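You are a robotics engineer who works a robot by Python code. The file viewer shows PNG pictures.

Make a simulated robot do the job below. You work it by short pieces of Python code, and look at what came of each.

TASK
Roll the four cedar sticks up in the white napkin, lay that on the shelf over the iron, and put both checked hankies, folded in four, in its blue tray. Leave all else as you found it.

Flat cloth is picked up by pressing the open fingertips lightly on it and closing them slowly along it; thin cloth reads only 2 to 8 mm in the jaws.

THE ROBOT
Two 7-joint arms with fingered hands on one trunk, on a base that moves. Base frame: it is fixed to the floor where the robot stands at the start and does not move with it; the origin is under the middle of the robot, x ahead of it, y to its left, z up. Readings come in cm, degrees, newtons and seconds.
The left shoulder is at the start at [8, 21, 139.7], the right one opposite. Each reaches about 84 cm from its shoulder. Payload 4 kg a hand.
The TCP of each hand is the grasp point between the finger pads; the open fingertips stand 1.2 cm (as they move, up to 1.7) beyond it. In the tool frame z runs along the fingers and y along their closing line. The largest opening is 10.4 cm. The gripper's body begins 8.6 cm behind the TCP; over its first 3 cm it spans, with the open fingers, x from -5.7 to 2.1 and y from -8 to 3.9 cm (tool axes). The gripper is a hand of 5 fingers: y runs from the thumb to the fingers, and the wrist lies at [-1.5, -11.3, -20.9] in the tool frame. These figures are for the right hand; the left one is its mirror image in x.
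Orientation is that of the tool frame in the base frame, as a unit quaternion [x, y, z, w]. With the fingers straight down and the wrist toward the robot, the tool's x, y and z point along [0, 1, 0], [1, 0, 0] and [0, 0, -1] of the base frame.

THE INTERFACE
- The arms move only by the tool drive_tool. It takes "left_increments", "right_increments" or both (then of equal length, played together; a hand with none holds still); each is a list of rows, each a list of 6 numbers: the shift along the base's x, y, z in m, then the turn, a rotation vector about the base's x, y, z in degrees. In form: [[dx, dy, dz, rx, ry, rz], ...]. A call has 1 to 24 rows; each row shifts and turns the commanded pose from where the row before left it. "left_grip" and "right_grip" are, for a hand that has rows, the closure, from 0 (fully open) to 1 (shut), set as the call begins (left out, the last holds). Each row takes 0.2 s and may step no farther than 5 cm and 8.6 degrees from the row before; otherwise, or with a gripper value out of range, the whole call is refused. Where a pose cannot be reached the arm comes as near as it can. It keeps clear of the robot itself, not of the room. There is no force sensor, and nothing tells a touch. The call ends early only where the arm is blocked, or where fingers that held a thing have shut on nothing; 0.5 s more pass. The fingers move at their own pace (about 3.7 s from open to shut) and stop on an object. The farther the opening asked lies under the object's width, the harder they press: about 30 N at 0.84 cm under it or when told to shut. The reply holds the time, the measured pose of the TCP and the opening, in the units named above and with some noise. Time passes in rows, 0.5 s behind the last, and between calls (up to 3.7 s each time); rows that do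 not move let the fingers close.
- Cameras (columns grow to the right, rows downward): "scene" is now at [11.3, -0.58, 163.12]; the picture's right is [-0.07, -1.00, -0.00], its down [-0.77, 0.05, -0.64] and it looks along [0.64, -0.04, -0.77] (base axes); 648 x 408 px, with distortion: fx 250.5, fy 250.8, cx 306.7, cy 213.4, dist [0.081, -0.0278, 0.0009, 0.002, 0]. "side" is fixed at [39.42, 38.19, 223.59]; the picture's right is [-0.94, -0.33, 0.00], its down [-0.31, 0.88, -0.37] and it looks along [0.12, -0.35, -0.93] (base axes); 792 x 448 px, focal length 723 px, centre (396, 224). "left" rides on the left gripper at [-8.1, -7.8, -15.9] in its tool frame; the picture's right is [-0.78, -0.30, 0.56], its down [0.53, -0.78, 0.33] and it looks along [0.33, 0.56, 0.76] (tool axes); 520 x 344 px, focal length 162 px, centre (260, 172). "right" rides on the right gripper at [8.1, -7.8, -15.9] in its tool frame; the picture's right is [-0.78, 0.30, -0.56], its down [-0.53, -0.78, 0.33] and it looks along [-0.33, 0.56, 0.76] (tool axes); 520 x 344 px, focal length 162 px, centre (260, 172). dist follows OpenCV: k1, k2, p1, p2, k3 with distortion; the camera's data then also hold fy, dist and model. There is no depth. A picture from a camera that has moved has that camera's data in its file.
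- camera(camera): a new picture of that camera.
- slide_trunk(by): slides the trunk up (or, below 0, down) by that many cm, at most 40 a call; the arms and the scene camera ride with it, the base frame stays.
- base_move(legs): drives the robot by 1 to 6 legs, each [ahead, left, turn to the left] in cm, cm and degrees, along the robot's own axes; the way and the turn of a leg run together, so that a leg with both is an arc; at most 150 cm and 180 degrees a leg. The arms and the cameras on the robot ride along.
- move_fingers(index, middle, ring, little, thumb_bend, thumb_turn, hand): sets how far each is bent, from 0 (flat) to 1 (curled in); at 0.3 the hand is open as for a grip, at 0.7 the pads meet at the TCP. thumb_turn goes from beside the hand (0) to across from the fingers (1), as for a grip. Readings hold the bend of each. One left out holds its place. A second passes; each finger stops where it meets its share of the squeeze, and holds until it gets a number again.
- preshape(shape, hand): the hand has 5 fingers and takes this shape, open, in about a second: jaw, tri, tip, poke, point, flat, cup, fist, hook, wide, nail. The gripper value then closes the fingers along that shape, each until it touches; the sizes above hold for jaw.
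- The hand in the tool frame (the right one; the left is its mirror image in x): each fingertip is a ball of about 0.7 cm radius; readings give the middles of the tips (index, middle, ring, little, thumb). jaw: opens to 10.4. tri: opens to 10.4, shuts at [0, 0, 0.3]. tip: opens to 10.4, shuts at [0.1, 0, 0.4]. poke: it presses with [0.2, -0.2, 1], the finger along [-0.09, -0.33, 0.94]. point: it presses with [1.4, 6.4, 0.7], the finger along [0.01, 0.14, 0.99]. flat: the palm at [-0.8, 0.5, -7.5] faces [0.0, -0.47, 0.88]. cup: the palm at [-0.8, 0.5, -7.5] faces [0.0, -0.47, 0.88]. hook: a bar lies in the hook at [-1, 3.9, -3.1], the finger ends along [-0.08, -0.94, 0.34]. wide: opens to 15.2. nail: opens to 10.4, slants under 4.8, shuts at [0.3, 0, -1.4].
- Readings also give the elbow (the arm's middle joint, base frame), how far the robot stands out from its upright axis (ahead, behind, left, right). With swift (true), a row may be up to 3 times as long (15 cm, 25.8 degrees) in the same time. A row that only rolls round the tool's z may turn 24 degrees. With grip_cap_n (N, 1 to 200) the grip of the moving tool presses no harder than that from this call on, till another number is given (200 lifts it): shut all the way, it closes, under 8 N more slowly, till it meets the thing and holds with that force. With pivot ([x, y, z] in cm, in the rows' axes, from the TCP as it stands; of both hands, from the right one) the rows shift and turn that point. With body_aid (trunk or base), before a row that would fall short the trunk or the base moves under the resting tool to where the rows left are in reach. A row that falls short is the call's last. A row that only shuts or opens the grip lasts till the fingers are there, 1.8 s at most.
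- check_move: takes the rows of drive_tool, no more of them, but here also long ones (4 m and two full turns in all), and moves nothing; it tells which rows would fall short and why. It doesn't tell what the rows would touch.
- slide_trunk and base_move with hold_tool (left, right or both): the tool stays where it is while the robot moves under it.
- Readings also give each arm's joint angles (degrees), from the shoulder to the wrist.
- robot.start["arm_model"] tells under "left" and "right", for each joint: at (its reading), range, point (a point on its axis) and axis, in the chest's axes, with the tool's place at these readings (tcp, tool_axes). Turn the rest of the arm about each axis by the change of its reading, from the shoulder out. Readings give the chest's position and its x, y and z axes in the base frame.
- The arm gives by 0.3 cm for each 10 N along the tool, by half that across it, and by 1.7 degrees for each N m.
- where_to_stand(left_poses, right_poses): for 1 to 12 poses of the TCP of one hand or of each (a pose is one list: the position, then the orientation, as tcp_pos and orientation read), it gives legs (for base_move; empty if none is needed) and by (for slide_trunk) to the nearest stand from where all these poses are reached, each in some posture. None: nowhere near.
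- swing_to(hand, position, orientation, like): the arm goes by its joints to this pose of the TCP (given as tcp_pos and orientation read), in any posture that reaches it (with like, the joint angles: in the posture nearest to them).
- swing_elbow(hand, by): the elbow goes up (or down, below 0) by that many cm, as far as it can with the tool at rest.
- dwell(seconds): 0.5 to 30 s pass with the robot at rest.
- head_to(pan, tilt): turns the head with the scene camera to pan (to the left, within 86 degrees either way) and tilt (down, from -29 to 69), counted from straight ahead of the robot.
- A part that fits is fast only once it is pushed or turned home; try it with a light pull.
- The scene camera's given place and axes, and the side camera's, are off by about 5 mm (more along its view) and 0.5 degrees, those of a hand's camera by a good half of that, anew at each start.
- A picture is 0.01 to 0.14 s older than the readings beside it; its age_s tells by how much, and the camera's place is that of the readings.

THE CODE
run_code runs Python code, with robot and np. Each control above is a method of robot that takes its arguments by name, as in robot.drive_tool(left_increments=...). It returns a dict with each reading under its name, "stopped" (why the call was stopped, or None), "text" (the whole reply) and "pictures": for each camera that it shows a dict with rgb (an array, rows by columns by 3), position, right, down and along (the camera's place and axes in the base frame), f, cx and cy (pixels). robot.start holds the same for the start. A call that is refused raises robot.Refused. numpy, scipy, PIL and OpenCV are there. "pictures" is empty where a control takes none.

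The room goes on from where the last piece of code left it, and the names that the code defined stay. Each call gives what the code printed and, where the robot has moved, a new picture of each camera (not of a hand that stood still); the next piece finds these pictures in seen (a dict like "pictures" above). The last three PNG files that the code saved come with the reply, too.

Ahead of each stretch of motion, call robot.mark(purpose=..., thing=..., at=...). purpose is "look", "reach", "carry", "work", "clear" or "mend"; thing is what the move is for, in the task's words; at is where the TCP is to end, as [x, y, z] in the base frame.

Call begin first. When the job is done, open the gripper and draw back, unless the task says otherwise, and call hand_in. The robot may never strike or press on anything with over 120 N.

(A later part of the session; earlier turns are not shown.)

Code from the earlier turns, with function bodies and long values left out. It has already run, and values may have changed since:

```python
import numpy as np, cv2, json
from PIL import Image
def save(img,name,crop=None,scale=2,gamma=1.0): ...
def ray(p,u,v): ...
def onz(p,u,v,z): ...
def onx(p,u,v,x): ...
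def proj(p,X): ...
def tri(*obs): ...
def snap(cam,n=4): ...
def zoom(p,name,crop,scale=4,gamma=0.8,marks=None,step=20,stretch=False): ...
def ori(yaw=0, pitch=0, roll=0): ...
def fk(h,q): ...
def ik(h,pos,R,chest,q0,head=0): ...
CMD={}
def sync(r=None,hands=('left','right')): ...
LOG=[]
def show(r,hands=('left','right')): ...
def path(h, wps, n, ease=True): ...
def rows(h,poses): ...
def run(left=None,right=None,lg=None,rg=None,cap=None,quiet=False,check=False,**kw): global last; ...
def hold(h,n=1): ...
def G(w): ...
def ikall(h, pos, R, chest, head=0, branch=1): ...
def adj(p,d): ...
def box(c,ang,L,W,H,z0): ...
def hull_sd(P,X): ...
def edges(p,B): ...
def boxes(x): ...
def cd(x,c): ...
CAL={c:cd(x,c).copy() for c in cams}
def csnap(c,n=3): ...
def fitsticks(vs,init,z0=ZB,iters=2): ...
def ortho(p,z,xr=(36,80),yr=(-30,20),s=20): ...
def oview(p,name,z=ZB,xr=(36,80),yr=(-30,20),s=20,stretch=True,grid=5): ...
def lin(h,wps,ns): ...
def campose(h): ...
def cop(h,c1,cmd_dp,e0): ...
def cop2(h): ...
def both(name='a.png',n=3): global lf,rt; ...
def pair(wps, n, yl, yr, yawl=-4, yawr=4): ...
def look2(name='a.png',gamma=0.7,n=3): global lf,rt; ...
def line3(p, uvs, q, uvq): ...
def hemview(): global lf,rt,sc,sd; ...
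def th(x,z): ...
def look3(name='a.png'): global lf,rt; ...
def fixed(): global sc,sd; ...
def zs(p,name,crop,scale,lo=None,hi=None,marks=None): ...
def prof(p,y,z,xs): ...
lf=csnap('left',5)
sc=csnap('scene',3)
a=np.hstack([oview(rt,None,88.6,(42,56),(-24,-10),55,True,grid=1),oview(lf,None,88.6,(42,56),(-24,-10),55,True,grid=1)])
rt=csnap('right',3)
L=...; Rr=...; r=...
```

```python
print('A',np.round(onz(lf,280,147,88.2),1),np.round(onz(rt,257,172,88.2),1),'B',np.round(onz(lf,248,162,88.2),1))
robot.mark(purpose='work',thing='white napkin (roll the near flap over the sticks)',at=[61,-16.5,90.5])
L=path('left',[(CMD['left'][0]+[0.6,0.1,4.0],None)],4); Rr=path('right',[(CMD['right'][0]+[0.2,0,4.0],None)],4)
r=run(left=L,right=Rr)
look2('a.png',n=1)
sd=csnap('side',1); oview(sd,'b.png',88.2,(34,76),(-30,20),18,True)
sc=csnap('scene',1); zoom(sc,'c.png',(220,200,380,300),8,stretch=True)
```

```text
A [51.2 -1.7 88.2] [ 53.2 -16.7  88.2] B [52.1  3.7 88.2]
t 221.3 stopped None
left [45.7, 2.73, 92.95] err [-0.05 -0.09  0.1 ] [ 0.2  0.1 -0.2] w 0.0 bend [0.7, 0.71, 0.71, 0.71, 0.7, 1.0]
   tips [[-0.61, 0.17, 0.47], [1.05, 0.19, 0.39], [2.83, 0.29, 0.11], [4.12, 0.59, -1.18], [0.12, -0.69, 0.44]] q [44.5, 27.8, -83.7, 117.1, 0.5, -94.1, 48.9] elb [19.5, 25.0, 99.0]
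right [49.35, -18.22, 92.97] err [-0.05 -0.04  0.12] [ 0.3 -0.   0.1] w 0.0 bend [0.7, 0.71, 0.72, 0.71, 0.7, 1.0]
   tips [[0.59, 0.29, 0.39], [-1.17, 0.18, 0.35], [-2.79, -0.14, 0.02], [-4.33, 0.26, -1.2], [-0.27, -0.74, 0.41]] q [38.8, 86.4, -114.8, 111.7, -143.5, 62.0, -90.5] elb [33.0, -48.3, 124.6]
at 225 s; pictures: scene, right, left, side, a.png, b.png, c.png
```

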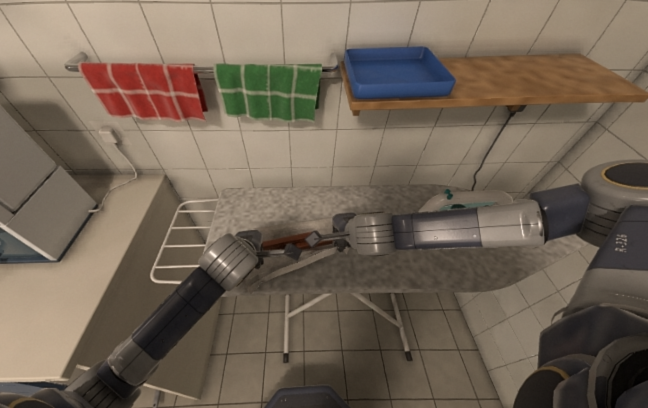

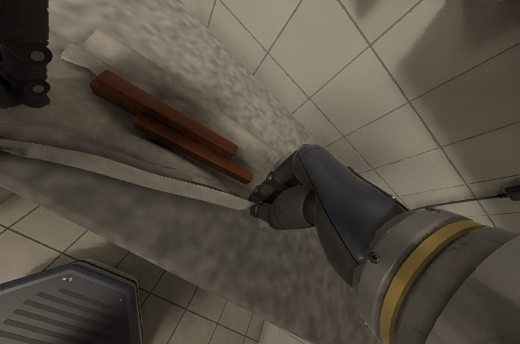

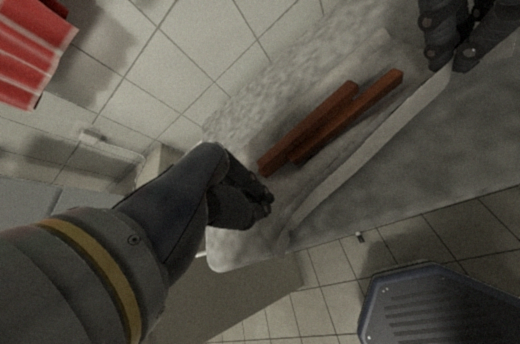

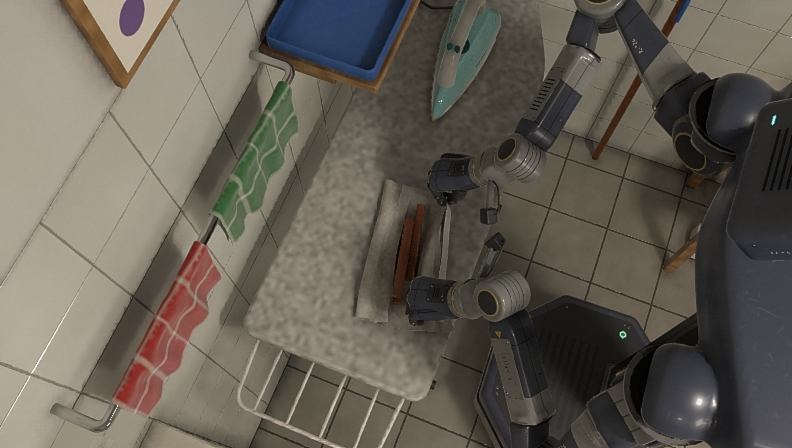

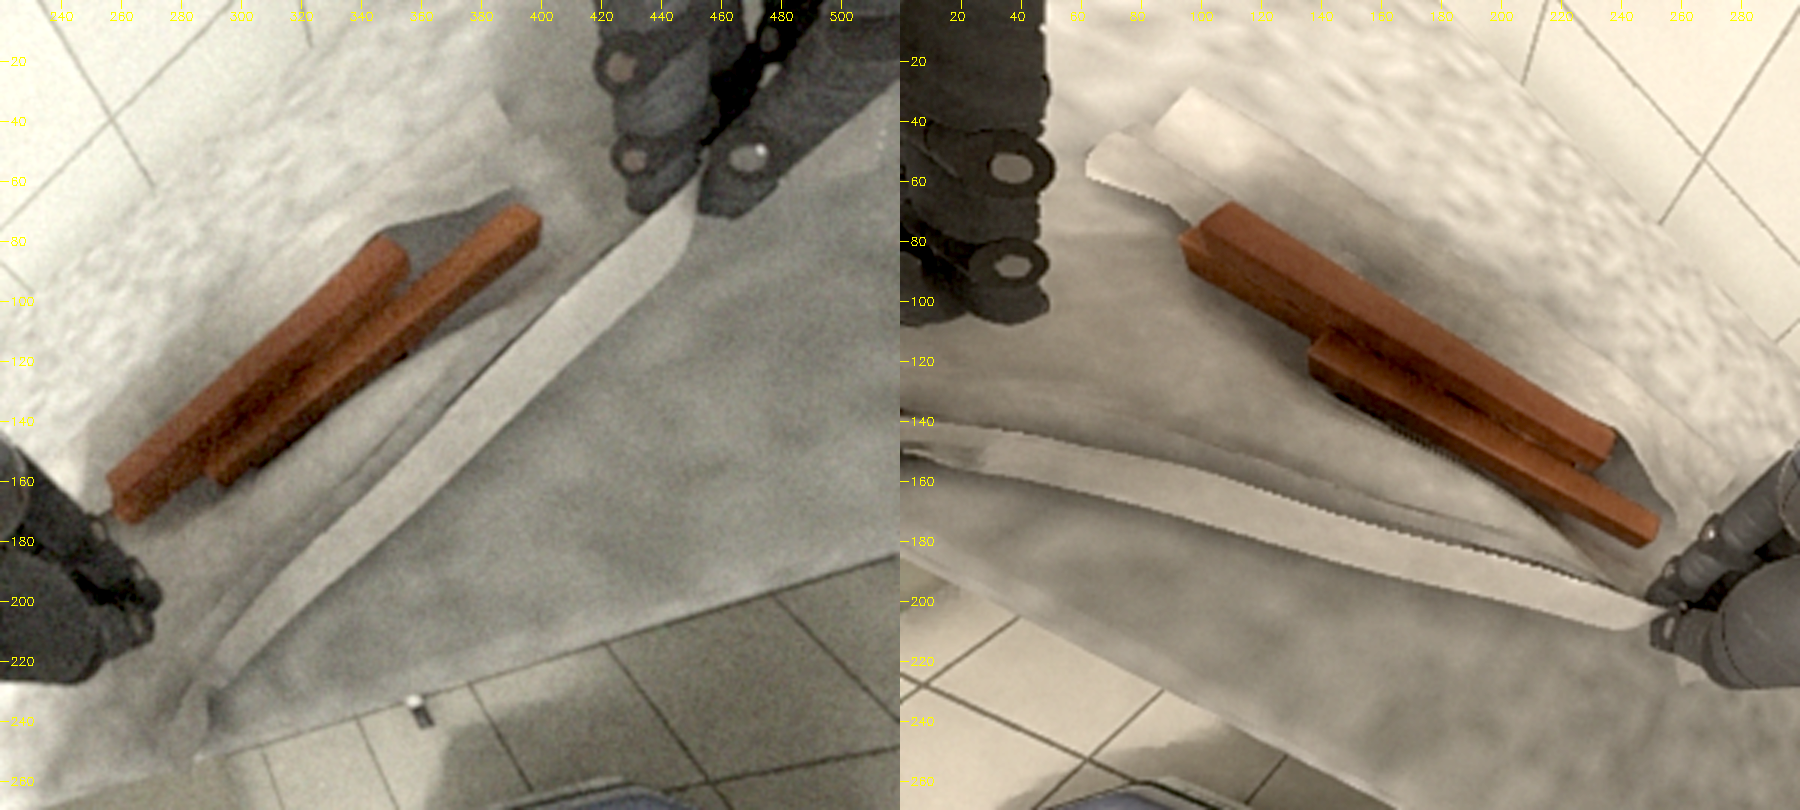

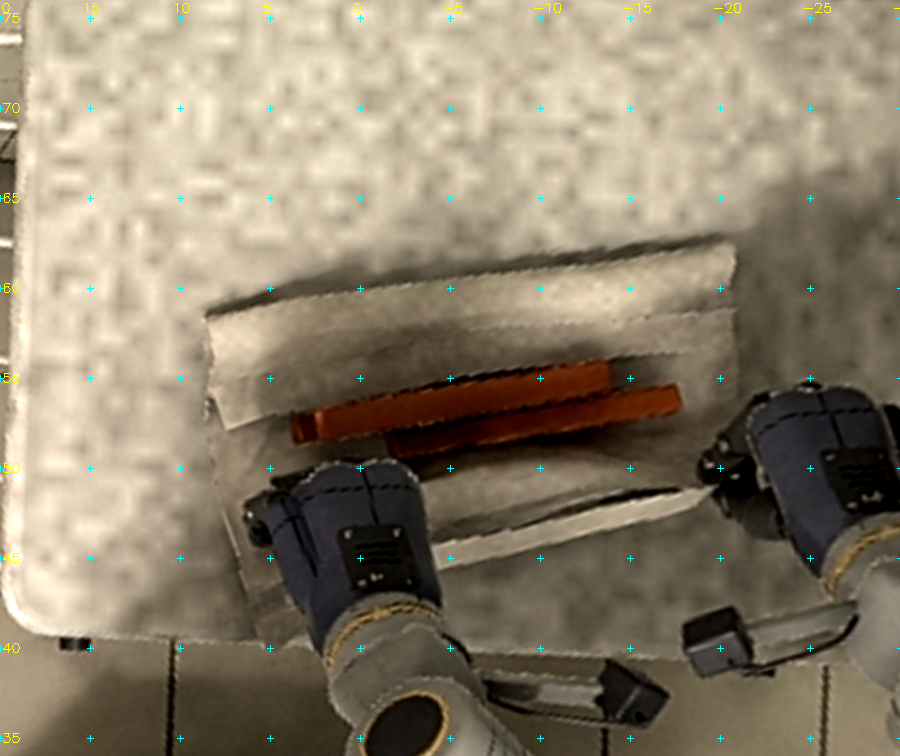

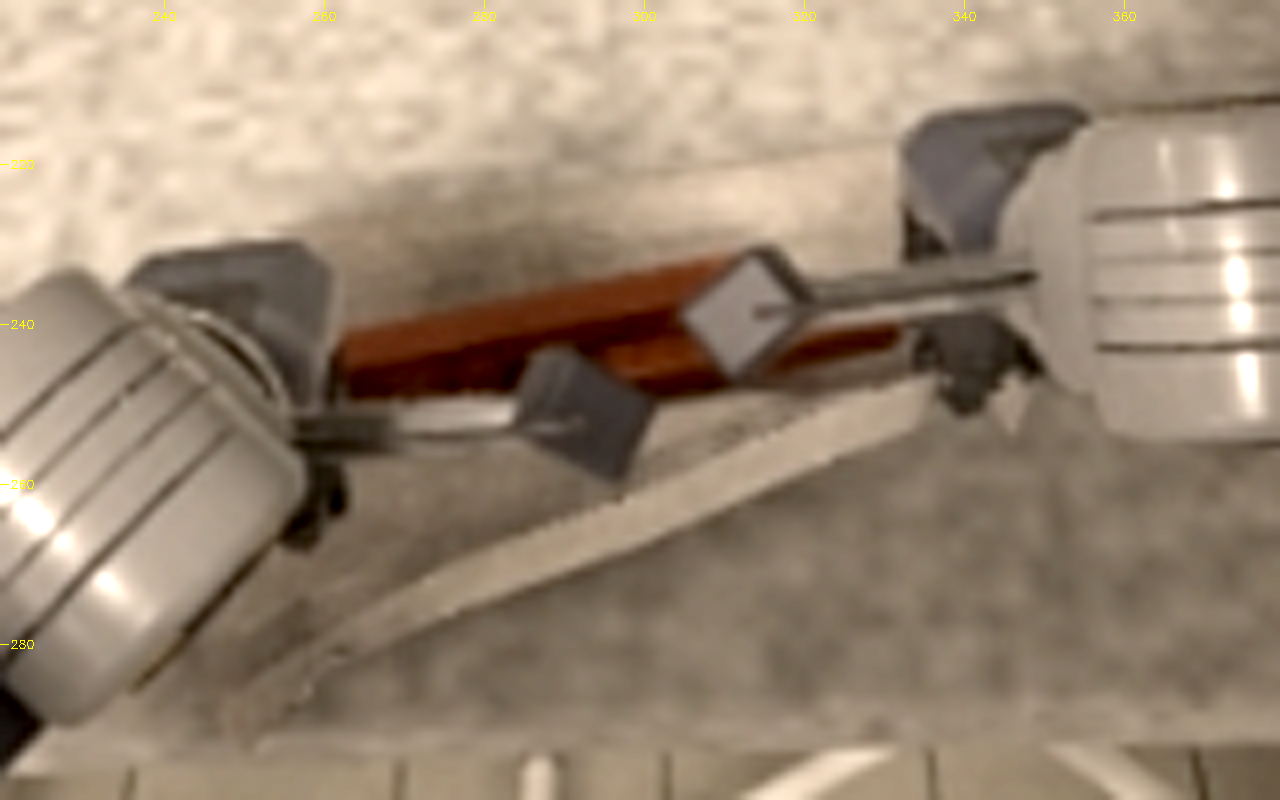

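```python
print(len(LOG))
ims=[]
for r_ in LOG[-16:]:
    p=r_['pictures']
    if 'side' not in p: continue
    q=adj(p['side'],CAL['side'])
    a=ortho(q,89.4,(44,64),(-22,10),12).astype(float)
    red=(a[...,0]>1.5*a[...,1])&(a[...,0]>40)
    out=[]
    for y in (-6,-10,-15.5):
        col=red[:,int((10-y)*12)]
        xs=64-np.where(col)[0]/12
        out.append((round(xs.min(),2),round(xs.max(),2)) if len(xs) else None)
    print(r_['time'],out)
    b=np.clip(a*1.7,0,255).astype(np.uint8).copy(); cv2.putText(b,str(r_['time']),(4,14),0,.5,(255,255,0),1); ims.append(b)
while len(ims)%4: ims.append(np.zeros_like(ims[0]))
Image.fromarray(np.vstack([np.hstack(ims[i:i+4]) for i in range(0,len(ims),4)])).save('a.png')
sd=csnap('side',2); oview(sd,'b.png',89.4,(40,66),(-24,12),30,True,grid=2)
```

```text
70
Traceback (most recent call last):
  File "code97", line 17, in <module>
    Image.fromarray(np.vstack([np.hstack(ims[i:i+4]) for i in range(0,len(ims),4)])).save('a.png')
                    ~~~~~~~~~^^^^^^^^^^^^^^^^^^^^^^^^^^^^^^^^^^^^^^^^^^^^^^^^^^^^^^
ValueError: need at least one array to concatenate
at 225 s; pictures: none, as the robot has not moved
```

```python
print(LOG[-1]['pictures'].keys())
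def stick_x(q,ys=(-6,-10,-15.5)):
    a=ortho(q,89.4,(44,64),(-22,10),12).astype(float)
    red=(a[...,0]>1.5*a[...,1])&(a[...,0]>30); out=[]
    for y in ys:
        xs=64-np.where(red[:,int((10-y)*12)])[0]/12
        out.append((round(float(xs.min()),2),round(float(xs.max()),2)) if len(xs) else None)
    return out
print(stick_x(sd))
sd=csnap('side',4); print(stick_x(sd)); oview(sd,'b.png',89.4,(40,66),(-24,12),34,True,grid=2)
lf=csnap('left',4); rt=csnap('right',4)
zoom(lf,'a.png',(230,10,480,260),5,stretch=True,gamma=.8)
zoom(rt,'c.png',(30,10,290,230),5,stretch=True,gamma=.8)
```

```text
dict_keys([])
[(51.17, 54.75), (51.75, 55.5), (52.75, 54.25)]
[(50.67, 54.25), (51.33, 55.17), (52.75, 54.17)]
at 232 s; pictures: b.png, a.png, c.png
```

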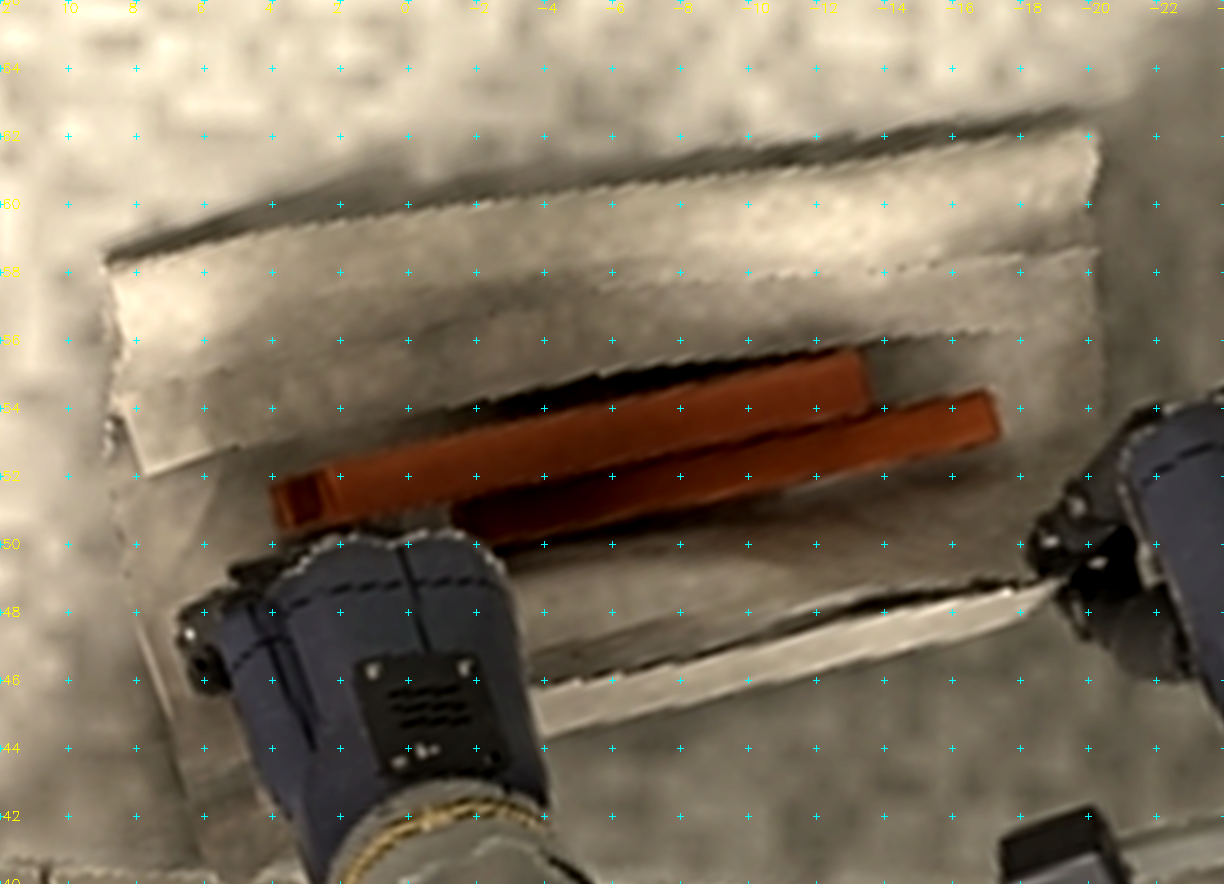

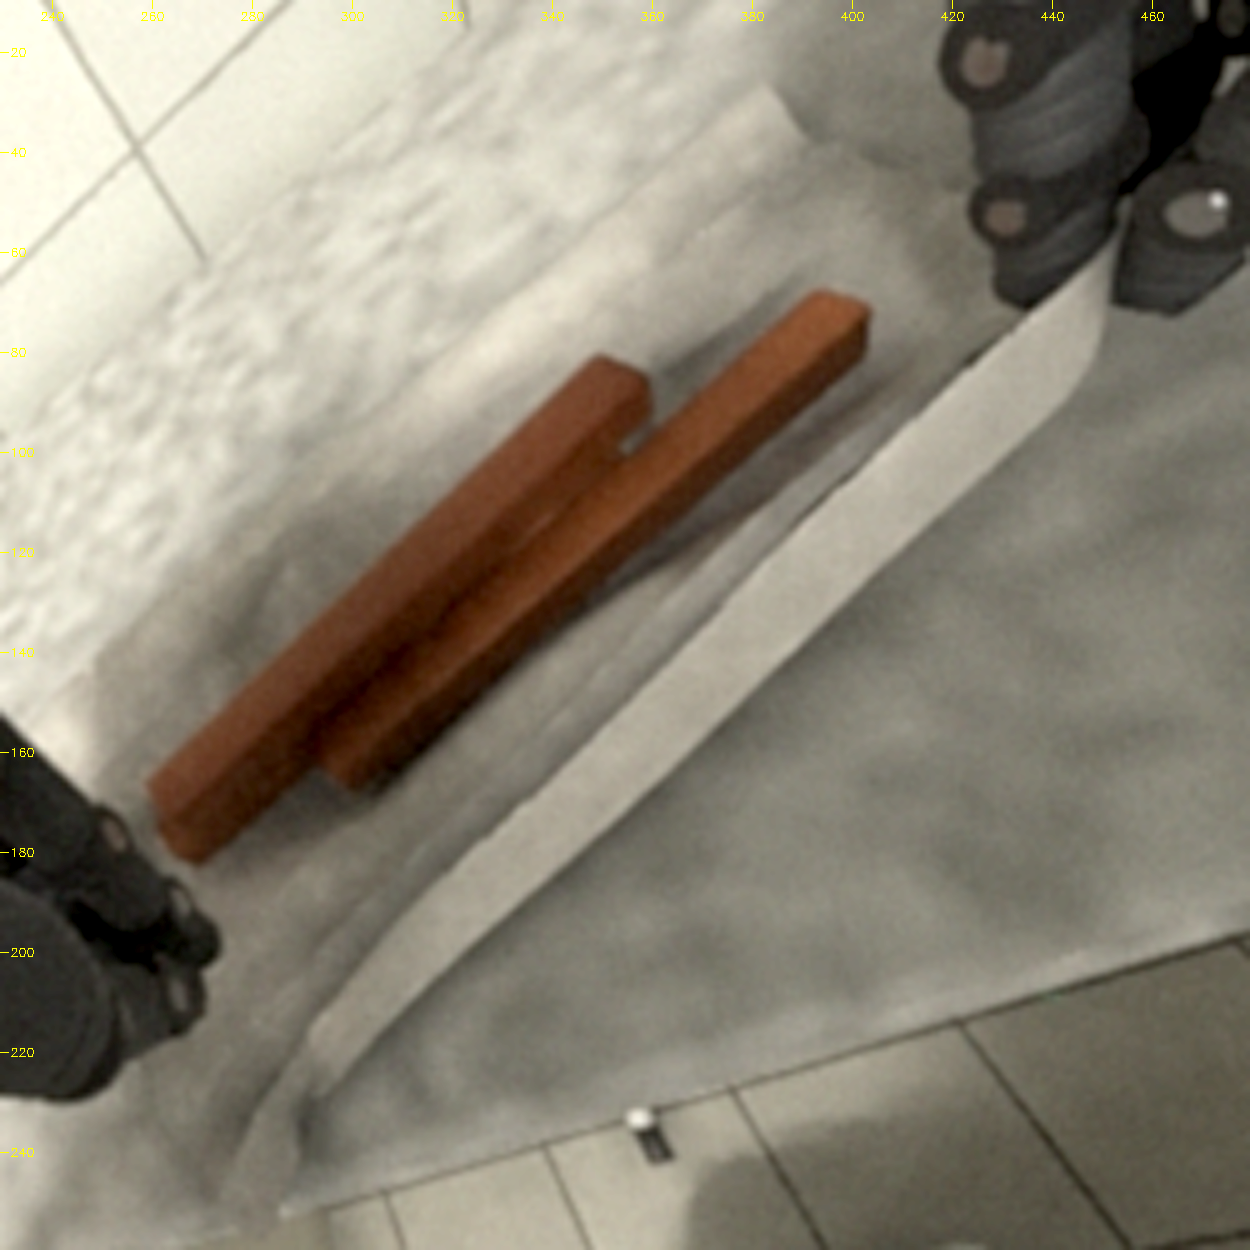

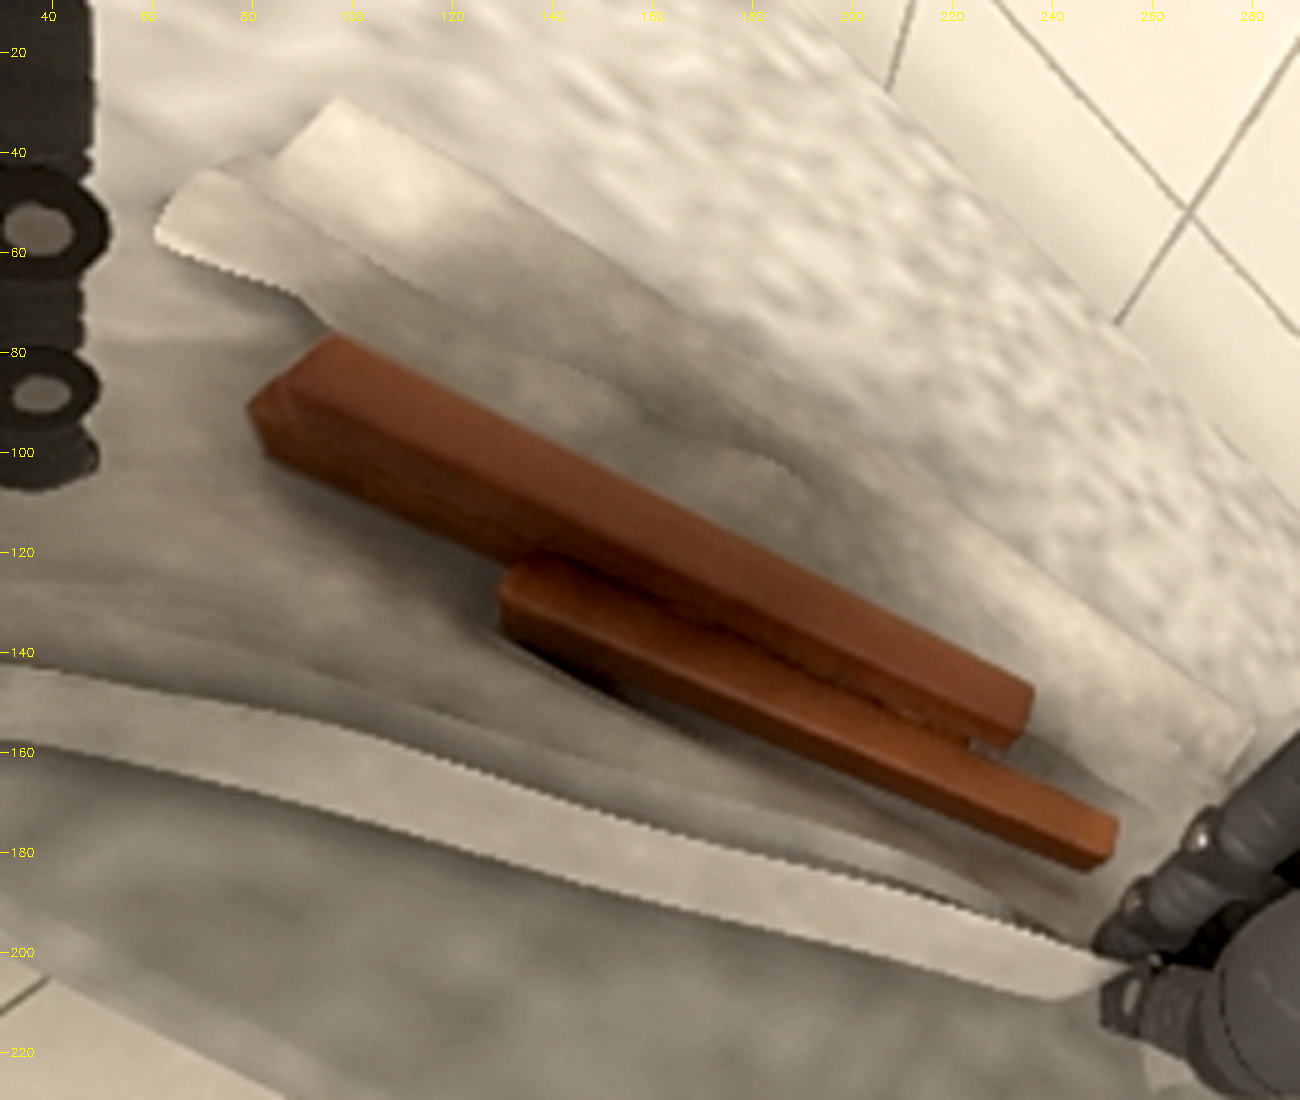

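```python
robot.mark(purpose='mend',thing='white napkin (lay the near edge down, open the far flap)',at=[58.4,-18.5,89.7])
def tcp_for_thumb(h,th,R,w):   # th: wanted thumb tip centre
    return np.array(th,float)-R.apply([0,-(w/2+0.7),0.3])
RL=ori(10,15); RR=ori(6,9); W=5.0
tl=tcp_for_thumb('left',(51.0,6.0,88.87),RL,W); tr=tcp_for_thumb('right',(55.2,-18.9,88.85),RR,W)
print(tl,tr)
Rr=path('right',[((47.6,-18.5,90.0),None)],4)
L=path('left',[((48.5,5.0,93.8),ori(7,6))],4)
r=run(left=L,right=Rr,lg=G(W),quiet=True)
Rr=path('right',[((46.8,-18.7,90.0),None),((46.6,-18.8,90.6),None),((47.0,-18.9,93.6),None)],[4,3,3])
L=path('left',[(tl+[0,0,3.2],RL)],10)
r=run(left=L,right=Rr,rg=G(W),quiet=True)
Rr=path('right',[((53,-18.9,94.6),ori(5,3)),(tr+[0,0,3.0],RR)],[4,5])
run(right=Rr,check=True)
r=run(right=Rr); show(r)
look3(); fixed(); print(stick_x(sd))
```

```text
[53.96753788  6.52325699 89.98799869] [ 58.29661533 -18.57453261  89.64689679]
right rows 9 max step 1.72 1.22
every row is in reach
right fingertips at the last pose, as now bent (base frame): [[61.4, -17.7, 92.8], [61.6, -19.3, 92.8], [61.7, -21.0, 93.2], [61.8, -22.5, 94.4], [55.1, -18.9, 91.9]]
t 238.3 stopped None
right [58.26, -18.56, 92.64] err [-0.04  0.01 -0.01] [ 0.1  0.2 -0.1] w 5.02 bend [0.5, 0.51, 0.51, 0.51, 0.5, 1.0]
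   tips [[0.57, 3.18, 0.49], [-1.09, 3.21, 0.34], [-2.78, 3.2, 0.03], [-4.18, 3.41, -1.25], [-0.09, -3.26, 0.3]] q [36.6, 84.0, -114.7, 98.1, -151.6, 51.8, -93.3] elb [33.7, -47.4, 123.3]
t 238.3 stopped None
left [53.97, 6.48, 93.25] err [ 0.   -0.04  0.06] [0.1 0.  0.1] w 5.02 bend [0.51, 0.51, 0.51, 0.51, 0.5, 1.0]
   tips [[-0.57, 3.23, 0.37], [1.02, 3.17, 0.44], [2.83, 3.1, 0.0], [4.28, 3.46, -1.15], [0.05, -3.29, 0.28]] q [48.9, 29.4, -85.7, 109.1, -11.8, -78.1, 54.6] elb [19.1, 26.2, 99.4]
right [58.26, -18.56, 92.64] err [-0.04  0.01 -0.01] [ 0.1  0.2 -0.1] w 5.02 bend [0.5, 0.51, 0.51, 0.51, 0.5, 1.0]
   tips [[0.57, 3.18, 0.49], [-1.09, 3.21, 0.34], [-2.78, 3.2, 0.03], [-4.18, 3.41, -1.25], [-0.09, -3.26, 0.3]] q [36.6, 84.0, -114.7, 98.1, -151.6, 51.8, -93.3] elb [33.7, -47.4, 123.3]
[(49.92, 53.33), (51.0, 54.42), (52.5, 53.92)]
at 238 s; pictures: scene, right, left, side, a.png, b.png, c.png
```

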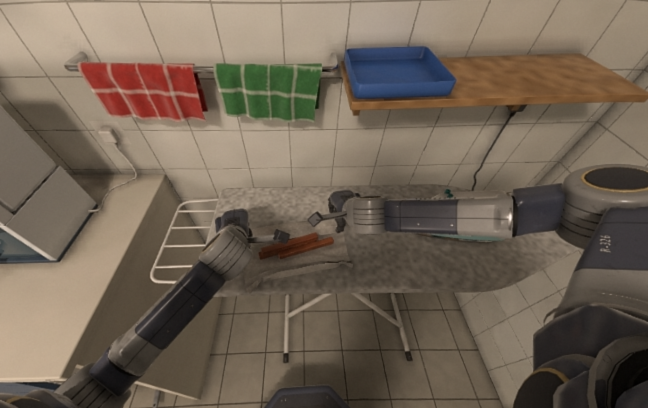

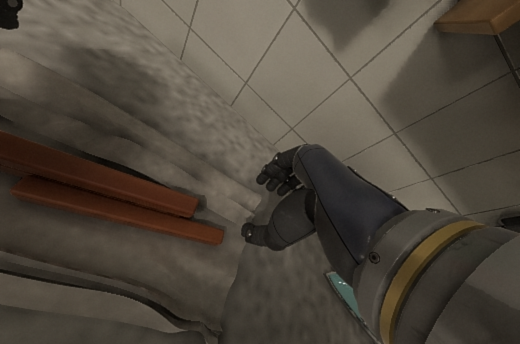

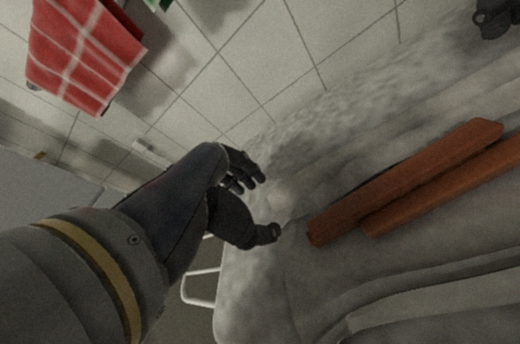

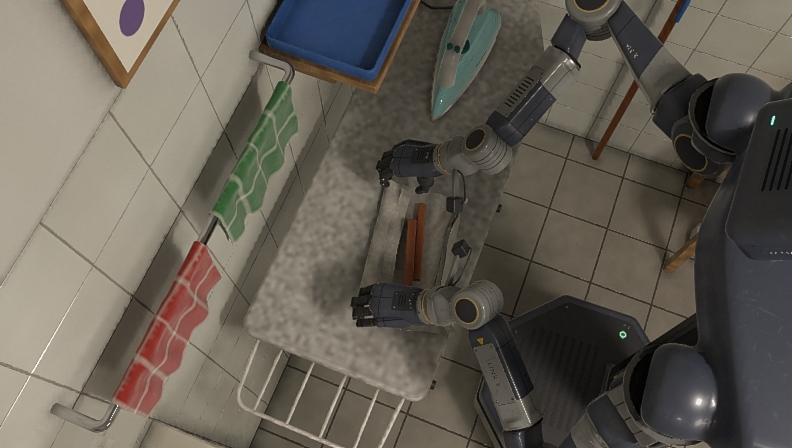

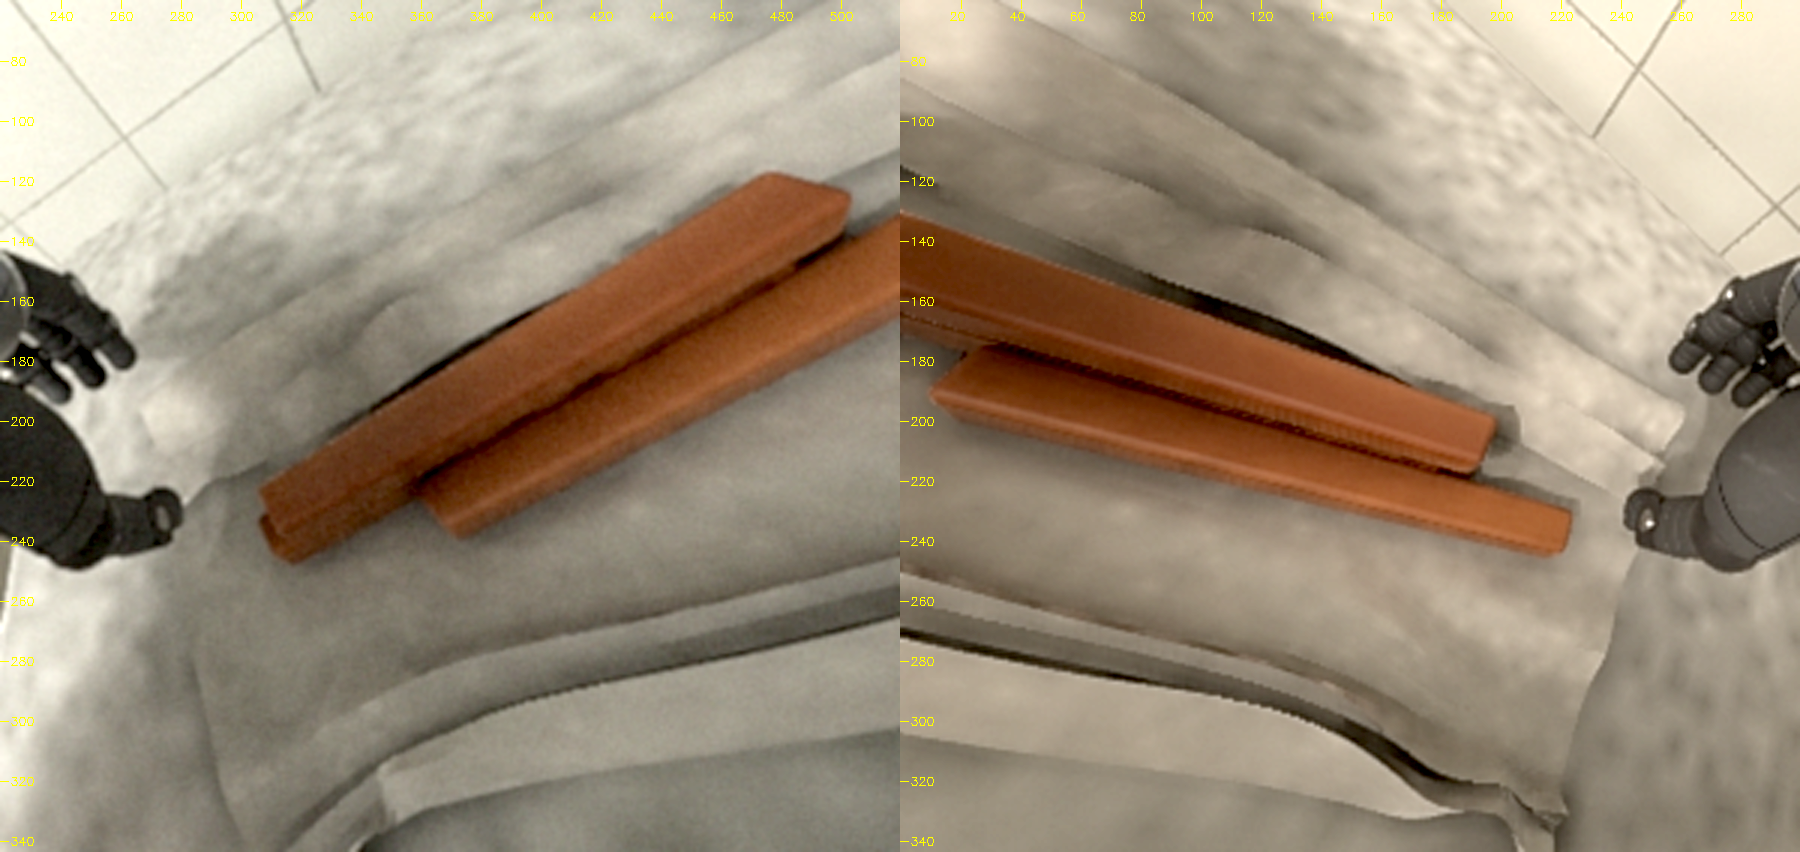

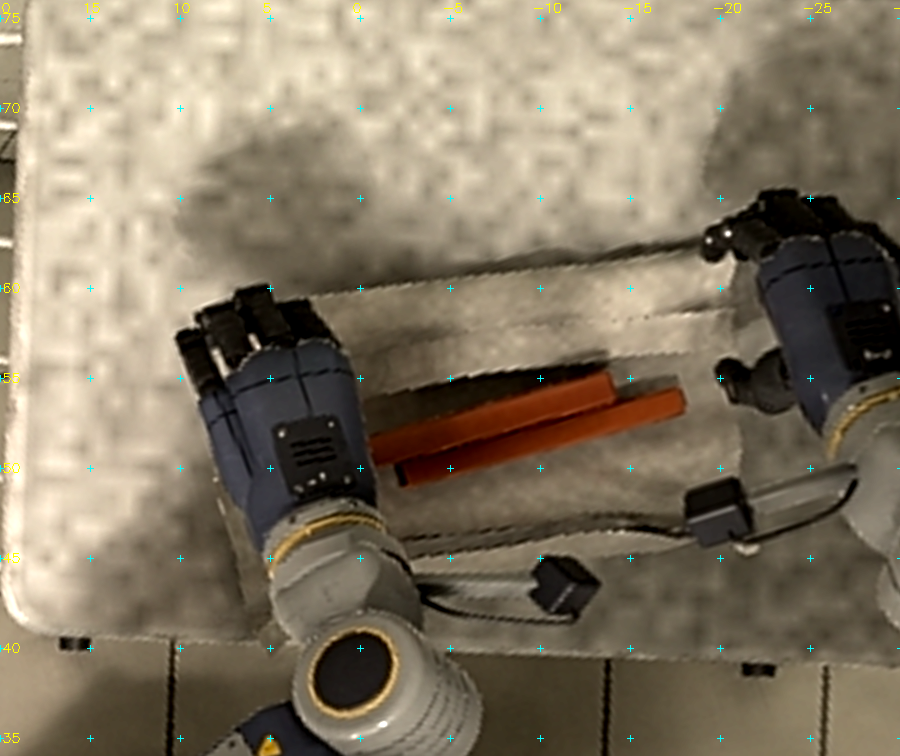

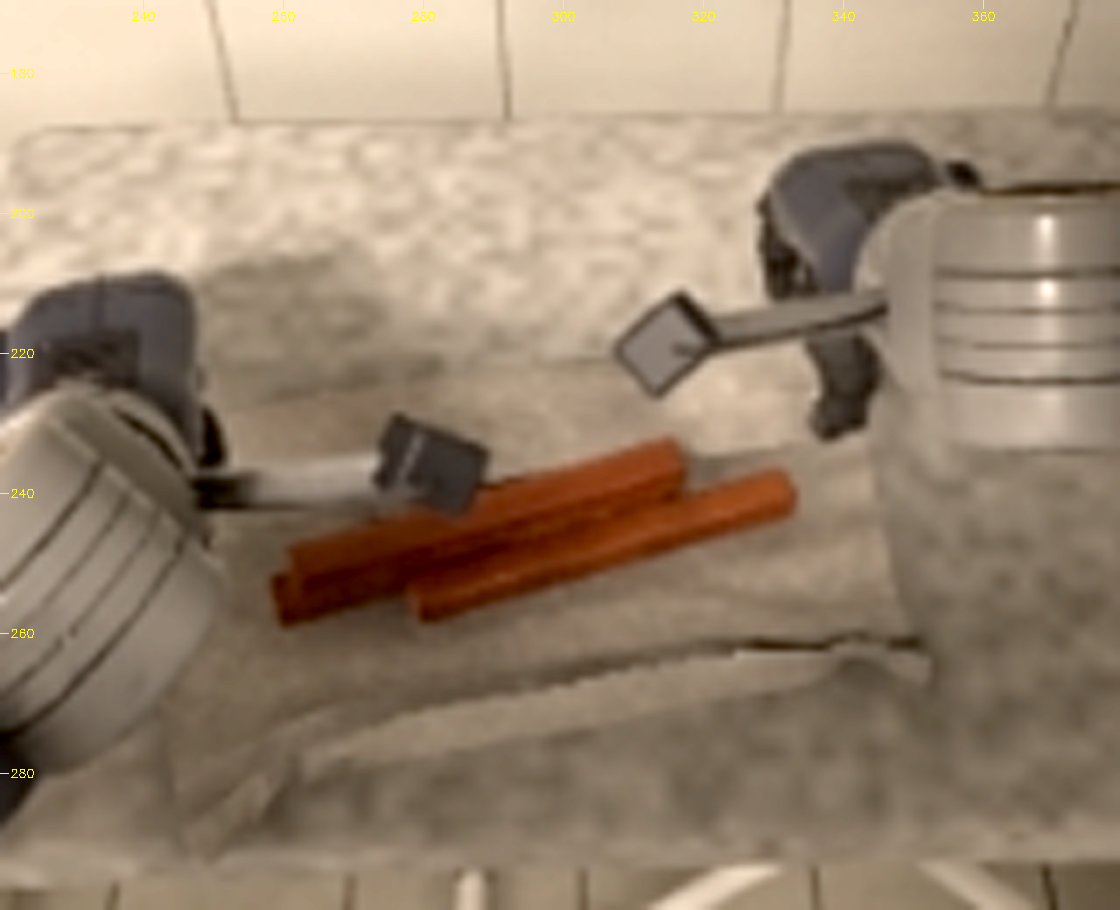

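```python
lf=csnap('left',8); rt=csnap('right',8); sd=csnap('side',8); sc=csnap('scene',8)
def ov2(p,z,xr,yr,s,lo=25):
    a=ortho(p,z,xr,yr,s).astype(float); m=a.sum(2)>0
    l,h=np.percentile(a[m],(lo,99.7)); q=np.clip((a-l)/(h-l),0,1)*255
    q=q.astype(np.uint8).copy()
    for X in range(int(np.ceil(xr[0]/2))*2,int(xr[1])+1,2):
        v=int((xr[1]-X)*s); cv2.putText(q,str(X),(2,v+4),0,.45,(255,255,0),1)
        for Y in range(int(np.ceil(yr[0]/2))*2,int(yr[1])+1,2):
            u=int((yr[1]-Y)*s); cv2.drawMarker(q,(u,v),(0,255,255),cv2.MARKER_CROSS,5,1); cv2.putText(q,str(Y),(u-8,12),0,.45,(255,255,0),1)
    return q
for nm,p in (('a.png',sd),('b.png',rt),('c.png',lf)):
    Image.fromarray(ov2(p,88.5,(47,65),(-23,11),42,lo=15)).save(nm)
print(lf['position'],rt['position'])
```

```text
[ 43.69296358  -3.52023774 106.53012383] [ 47.09947352 -11.63886475 107.38576575]
at 238 s; pictures: a.png, b.png, c.png
```

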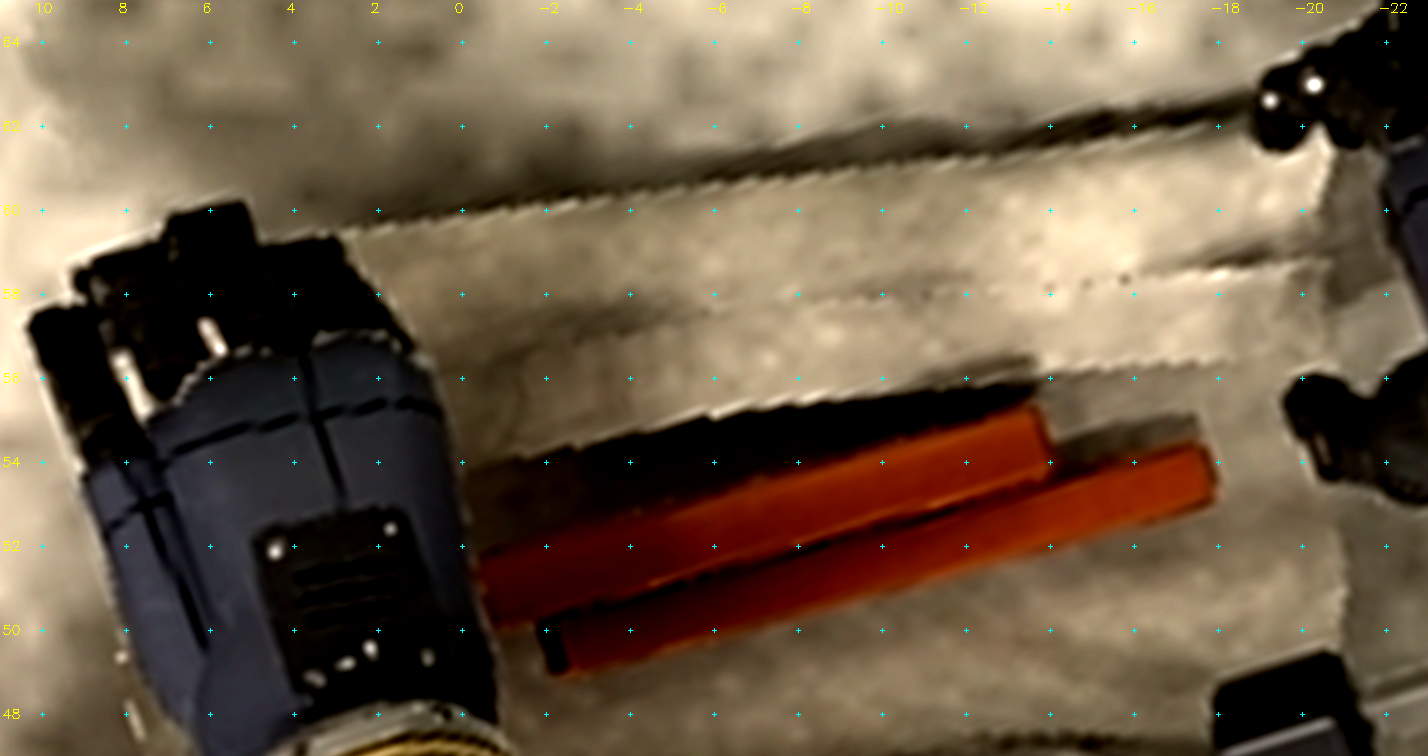

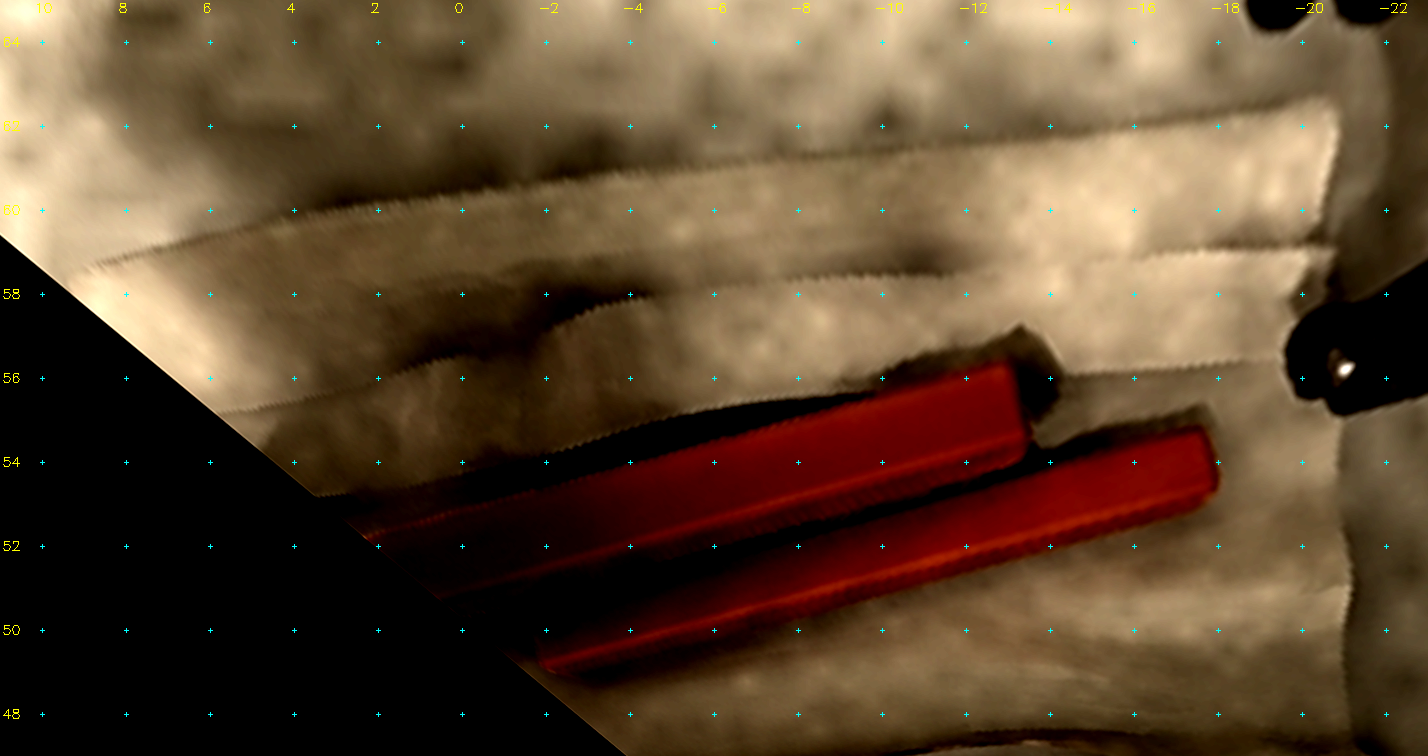

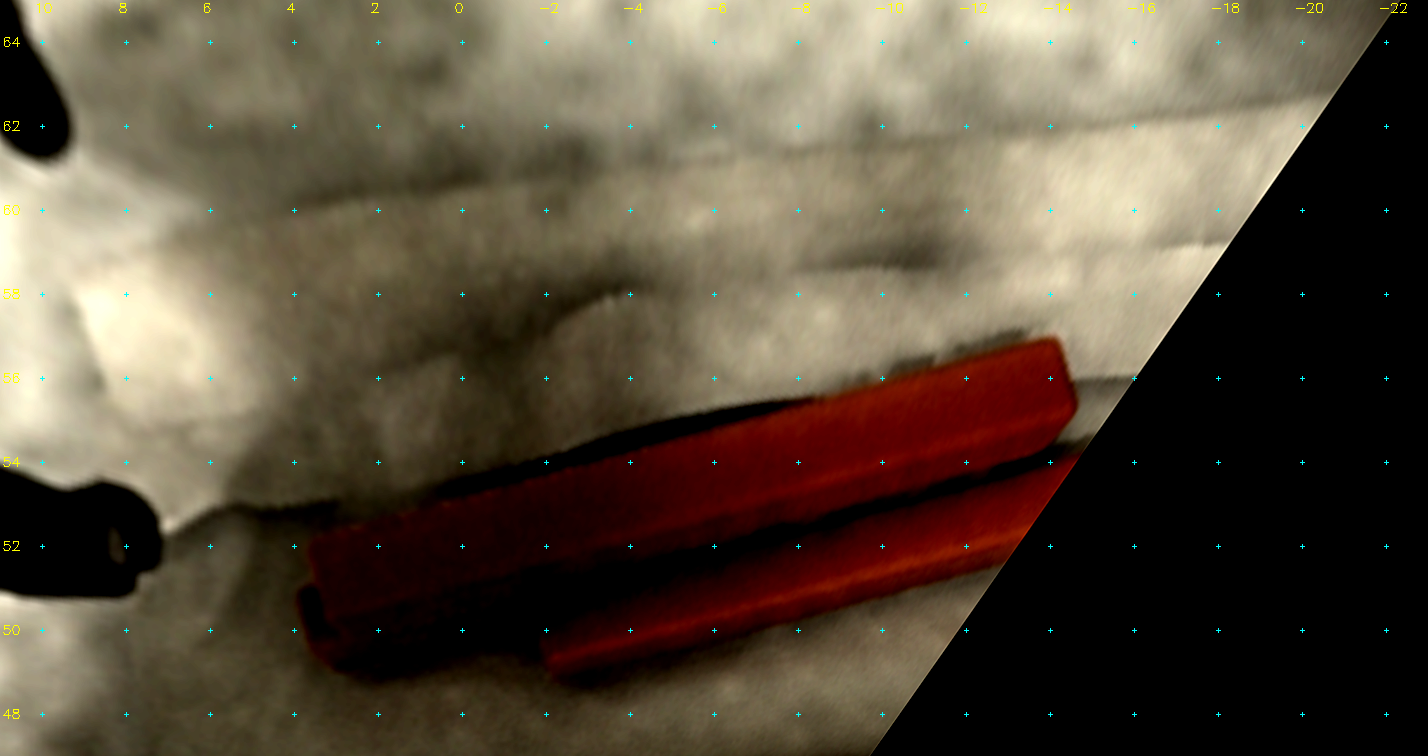

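```python
dL=np.array([np.cos(np.radians(9)),np.sin(np.radians(9)),0]); dR=np.array([np.cos(np.radians(5)),np.sin(np.radians(5)),0])
tl=tcp_for_thumb('left',(51.0,5.7,88.80),RL,W); tr=tcp_for_thumb('right',(55.2,-19.0,88.75),RR,W)
L=path('left',[(tl+[0,0,0.6],RL),(tl,RL)],[3,2]); Rr=path('right',[(tr+[0,0,0.6],RR),(tr,RR)],[3,2])
L+=[(tl+dL*s,RL) for s in np.linspace(0.5,5,8)]; Rr+=[(tr+dR*s,RR) for s in np.linspace(0.5,5,8)]
run(left=L,right=Rr,check=True)
r=run(left=L,right=Rr)
look3(); fixed(); print(stick_x(sd))
```

```text
left rows 13 max step 1.16 0.0
right rows 13 max step 1.07 0.0
every row is in reach
left fingertips at the last pose, as now bent (base frame): [[62.1, 6.9, 90.4], [61.8, 8.6, 90.4], [61.4, 10.2, 90.8], [61.1, 11.7, 92.0], [55.8, 6.4, 88.8]]
right fingertips at the last pose, as now bent (base frame): [[66.4, -17.3, 89.7], [66.5, -19.0, 89.7], [66.7, -20.7, 90.1], [66.8, -22.2, 91.3], [60.0, -18.5, 88.8]]
t 241.4 stopped None
left [58.72, 6.9, 90.02] err [-0.19 -0.11  0.1 ] [0.1 0.1 0.1] w 4.94 bend [0.51, 0.51, 0.51, 0.51, 0.5, 1.0]
   tips [[-0.57, 3.23, 0.37], [1.02, 3.17, 0.44], [2.83, 3.1, 0.0], [4.28, 3.46, -1.15], [-0.01, -3.2, 0.28]] q [42.4, 33.0, -80.3, 96.1, -9.2, -69.2, 57.2] elb [21.6, 26.2, 100.4]
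right [63.16, -18.23, 89.74] err [-0.12  0.01  0.19] [ 0.1  0.3 -0.1] w 5.02 bend [0.5, 0.51, 0.51, 0.51, 0.54, 1.0]
   tips [[0.57, 3.18, 0.49], [-1.09, 3.21, 0.34], [-2.78, 3.2, 0.03], [-4.18, 3.41, -1.25], [0.02, -3.27, 0.41]] q [30.8, 80.4, -114.9, 83.5, -149.5, 44.4, -97.5] elb [35.4, -44.9, 121.5]
[(52.33, 55.83), (53.25, 56.75), (54.5, 56.0)]
at 242 s; pictures: scene, right, left, side, a.png, b.png, c.png
```

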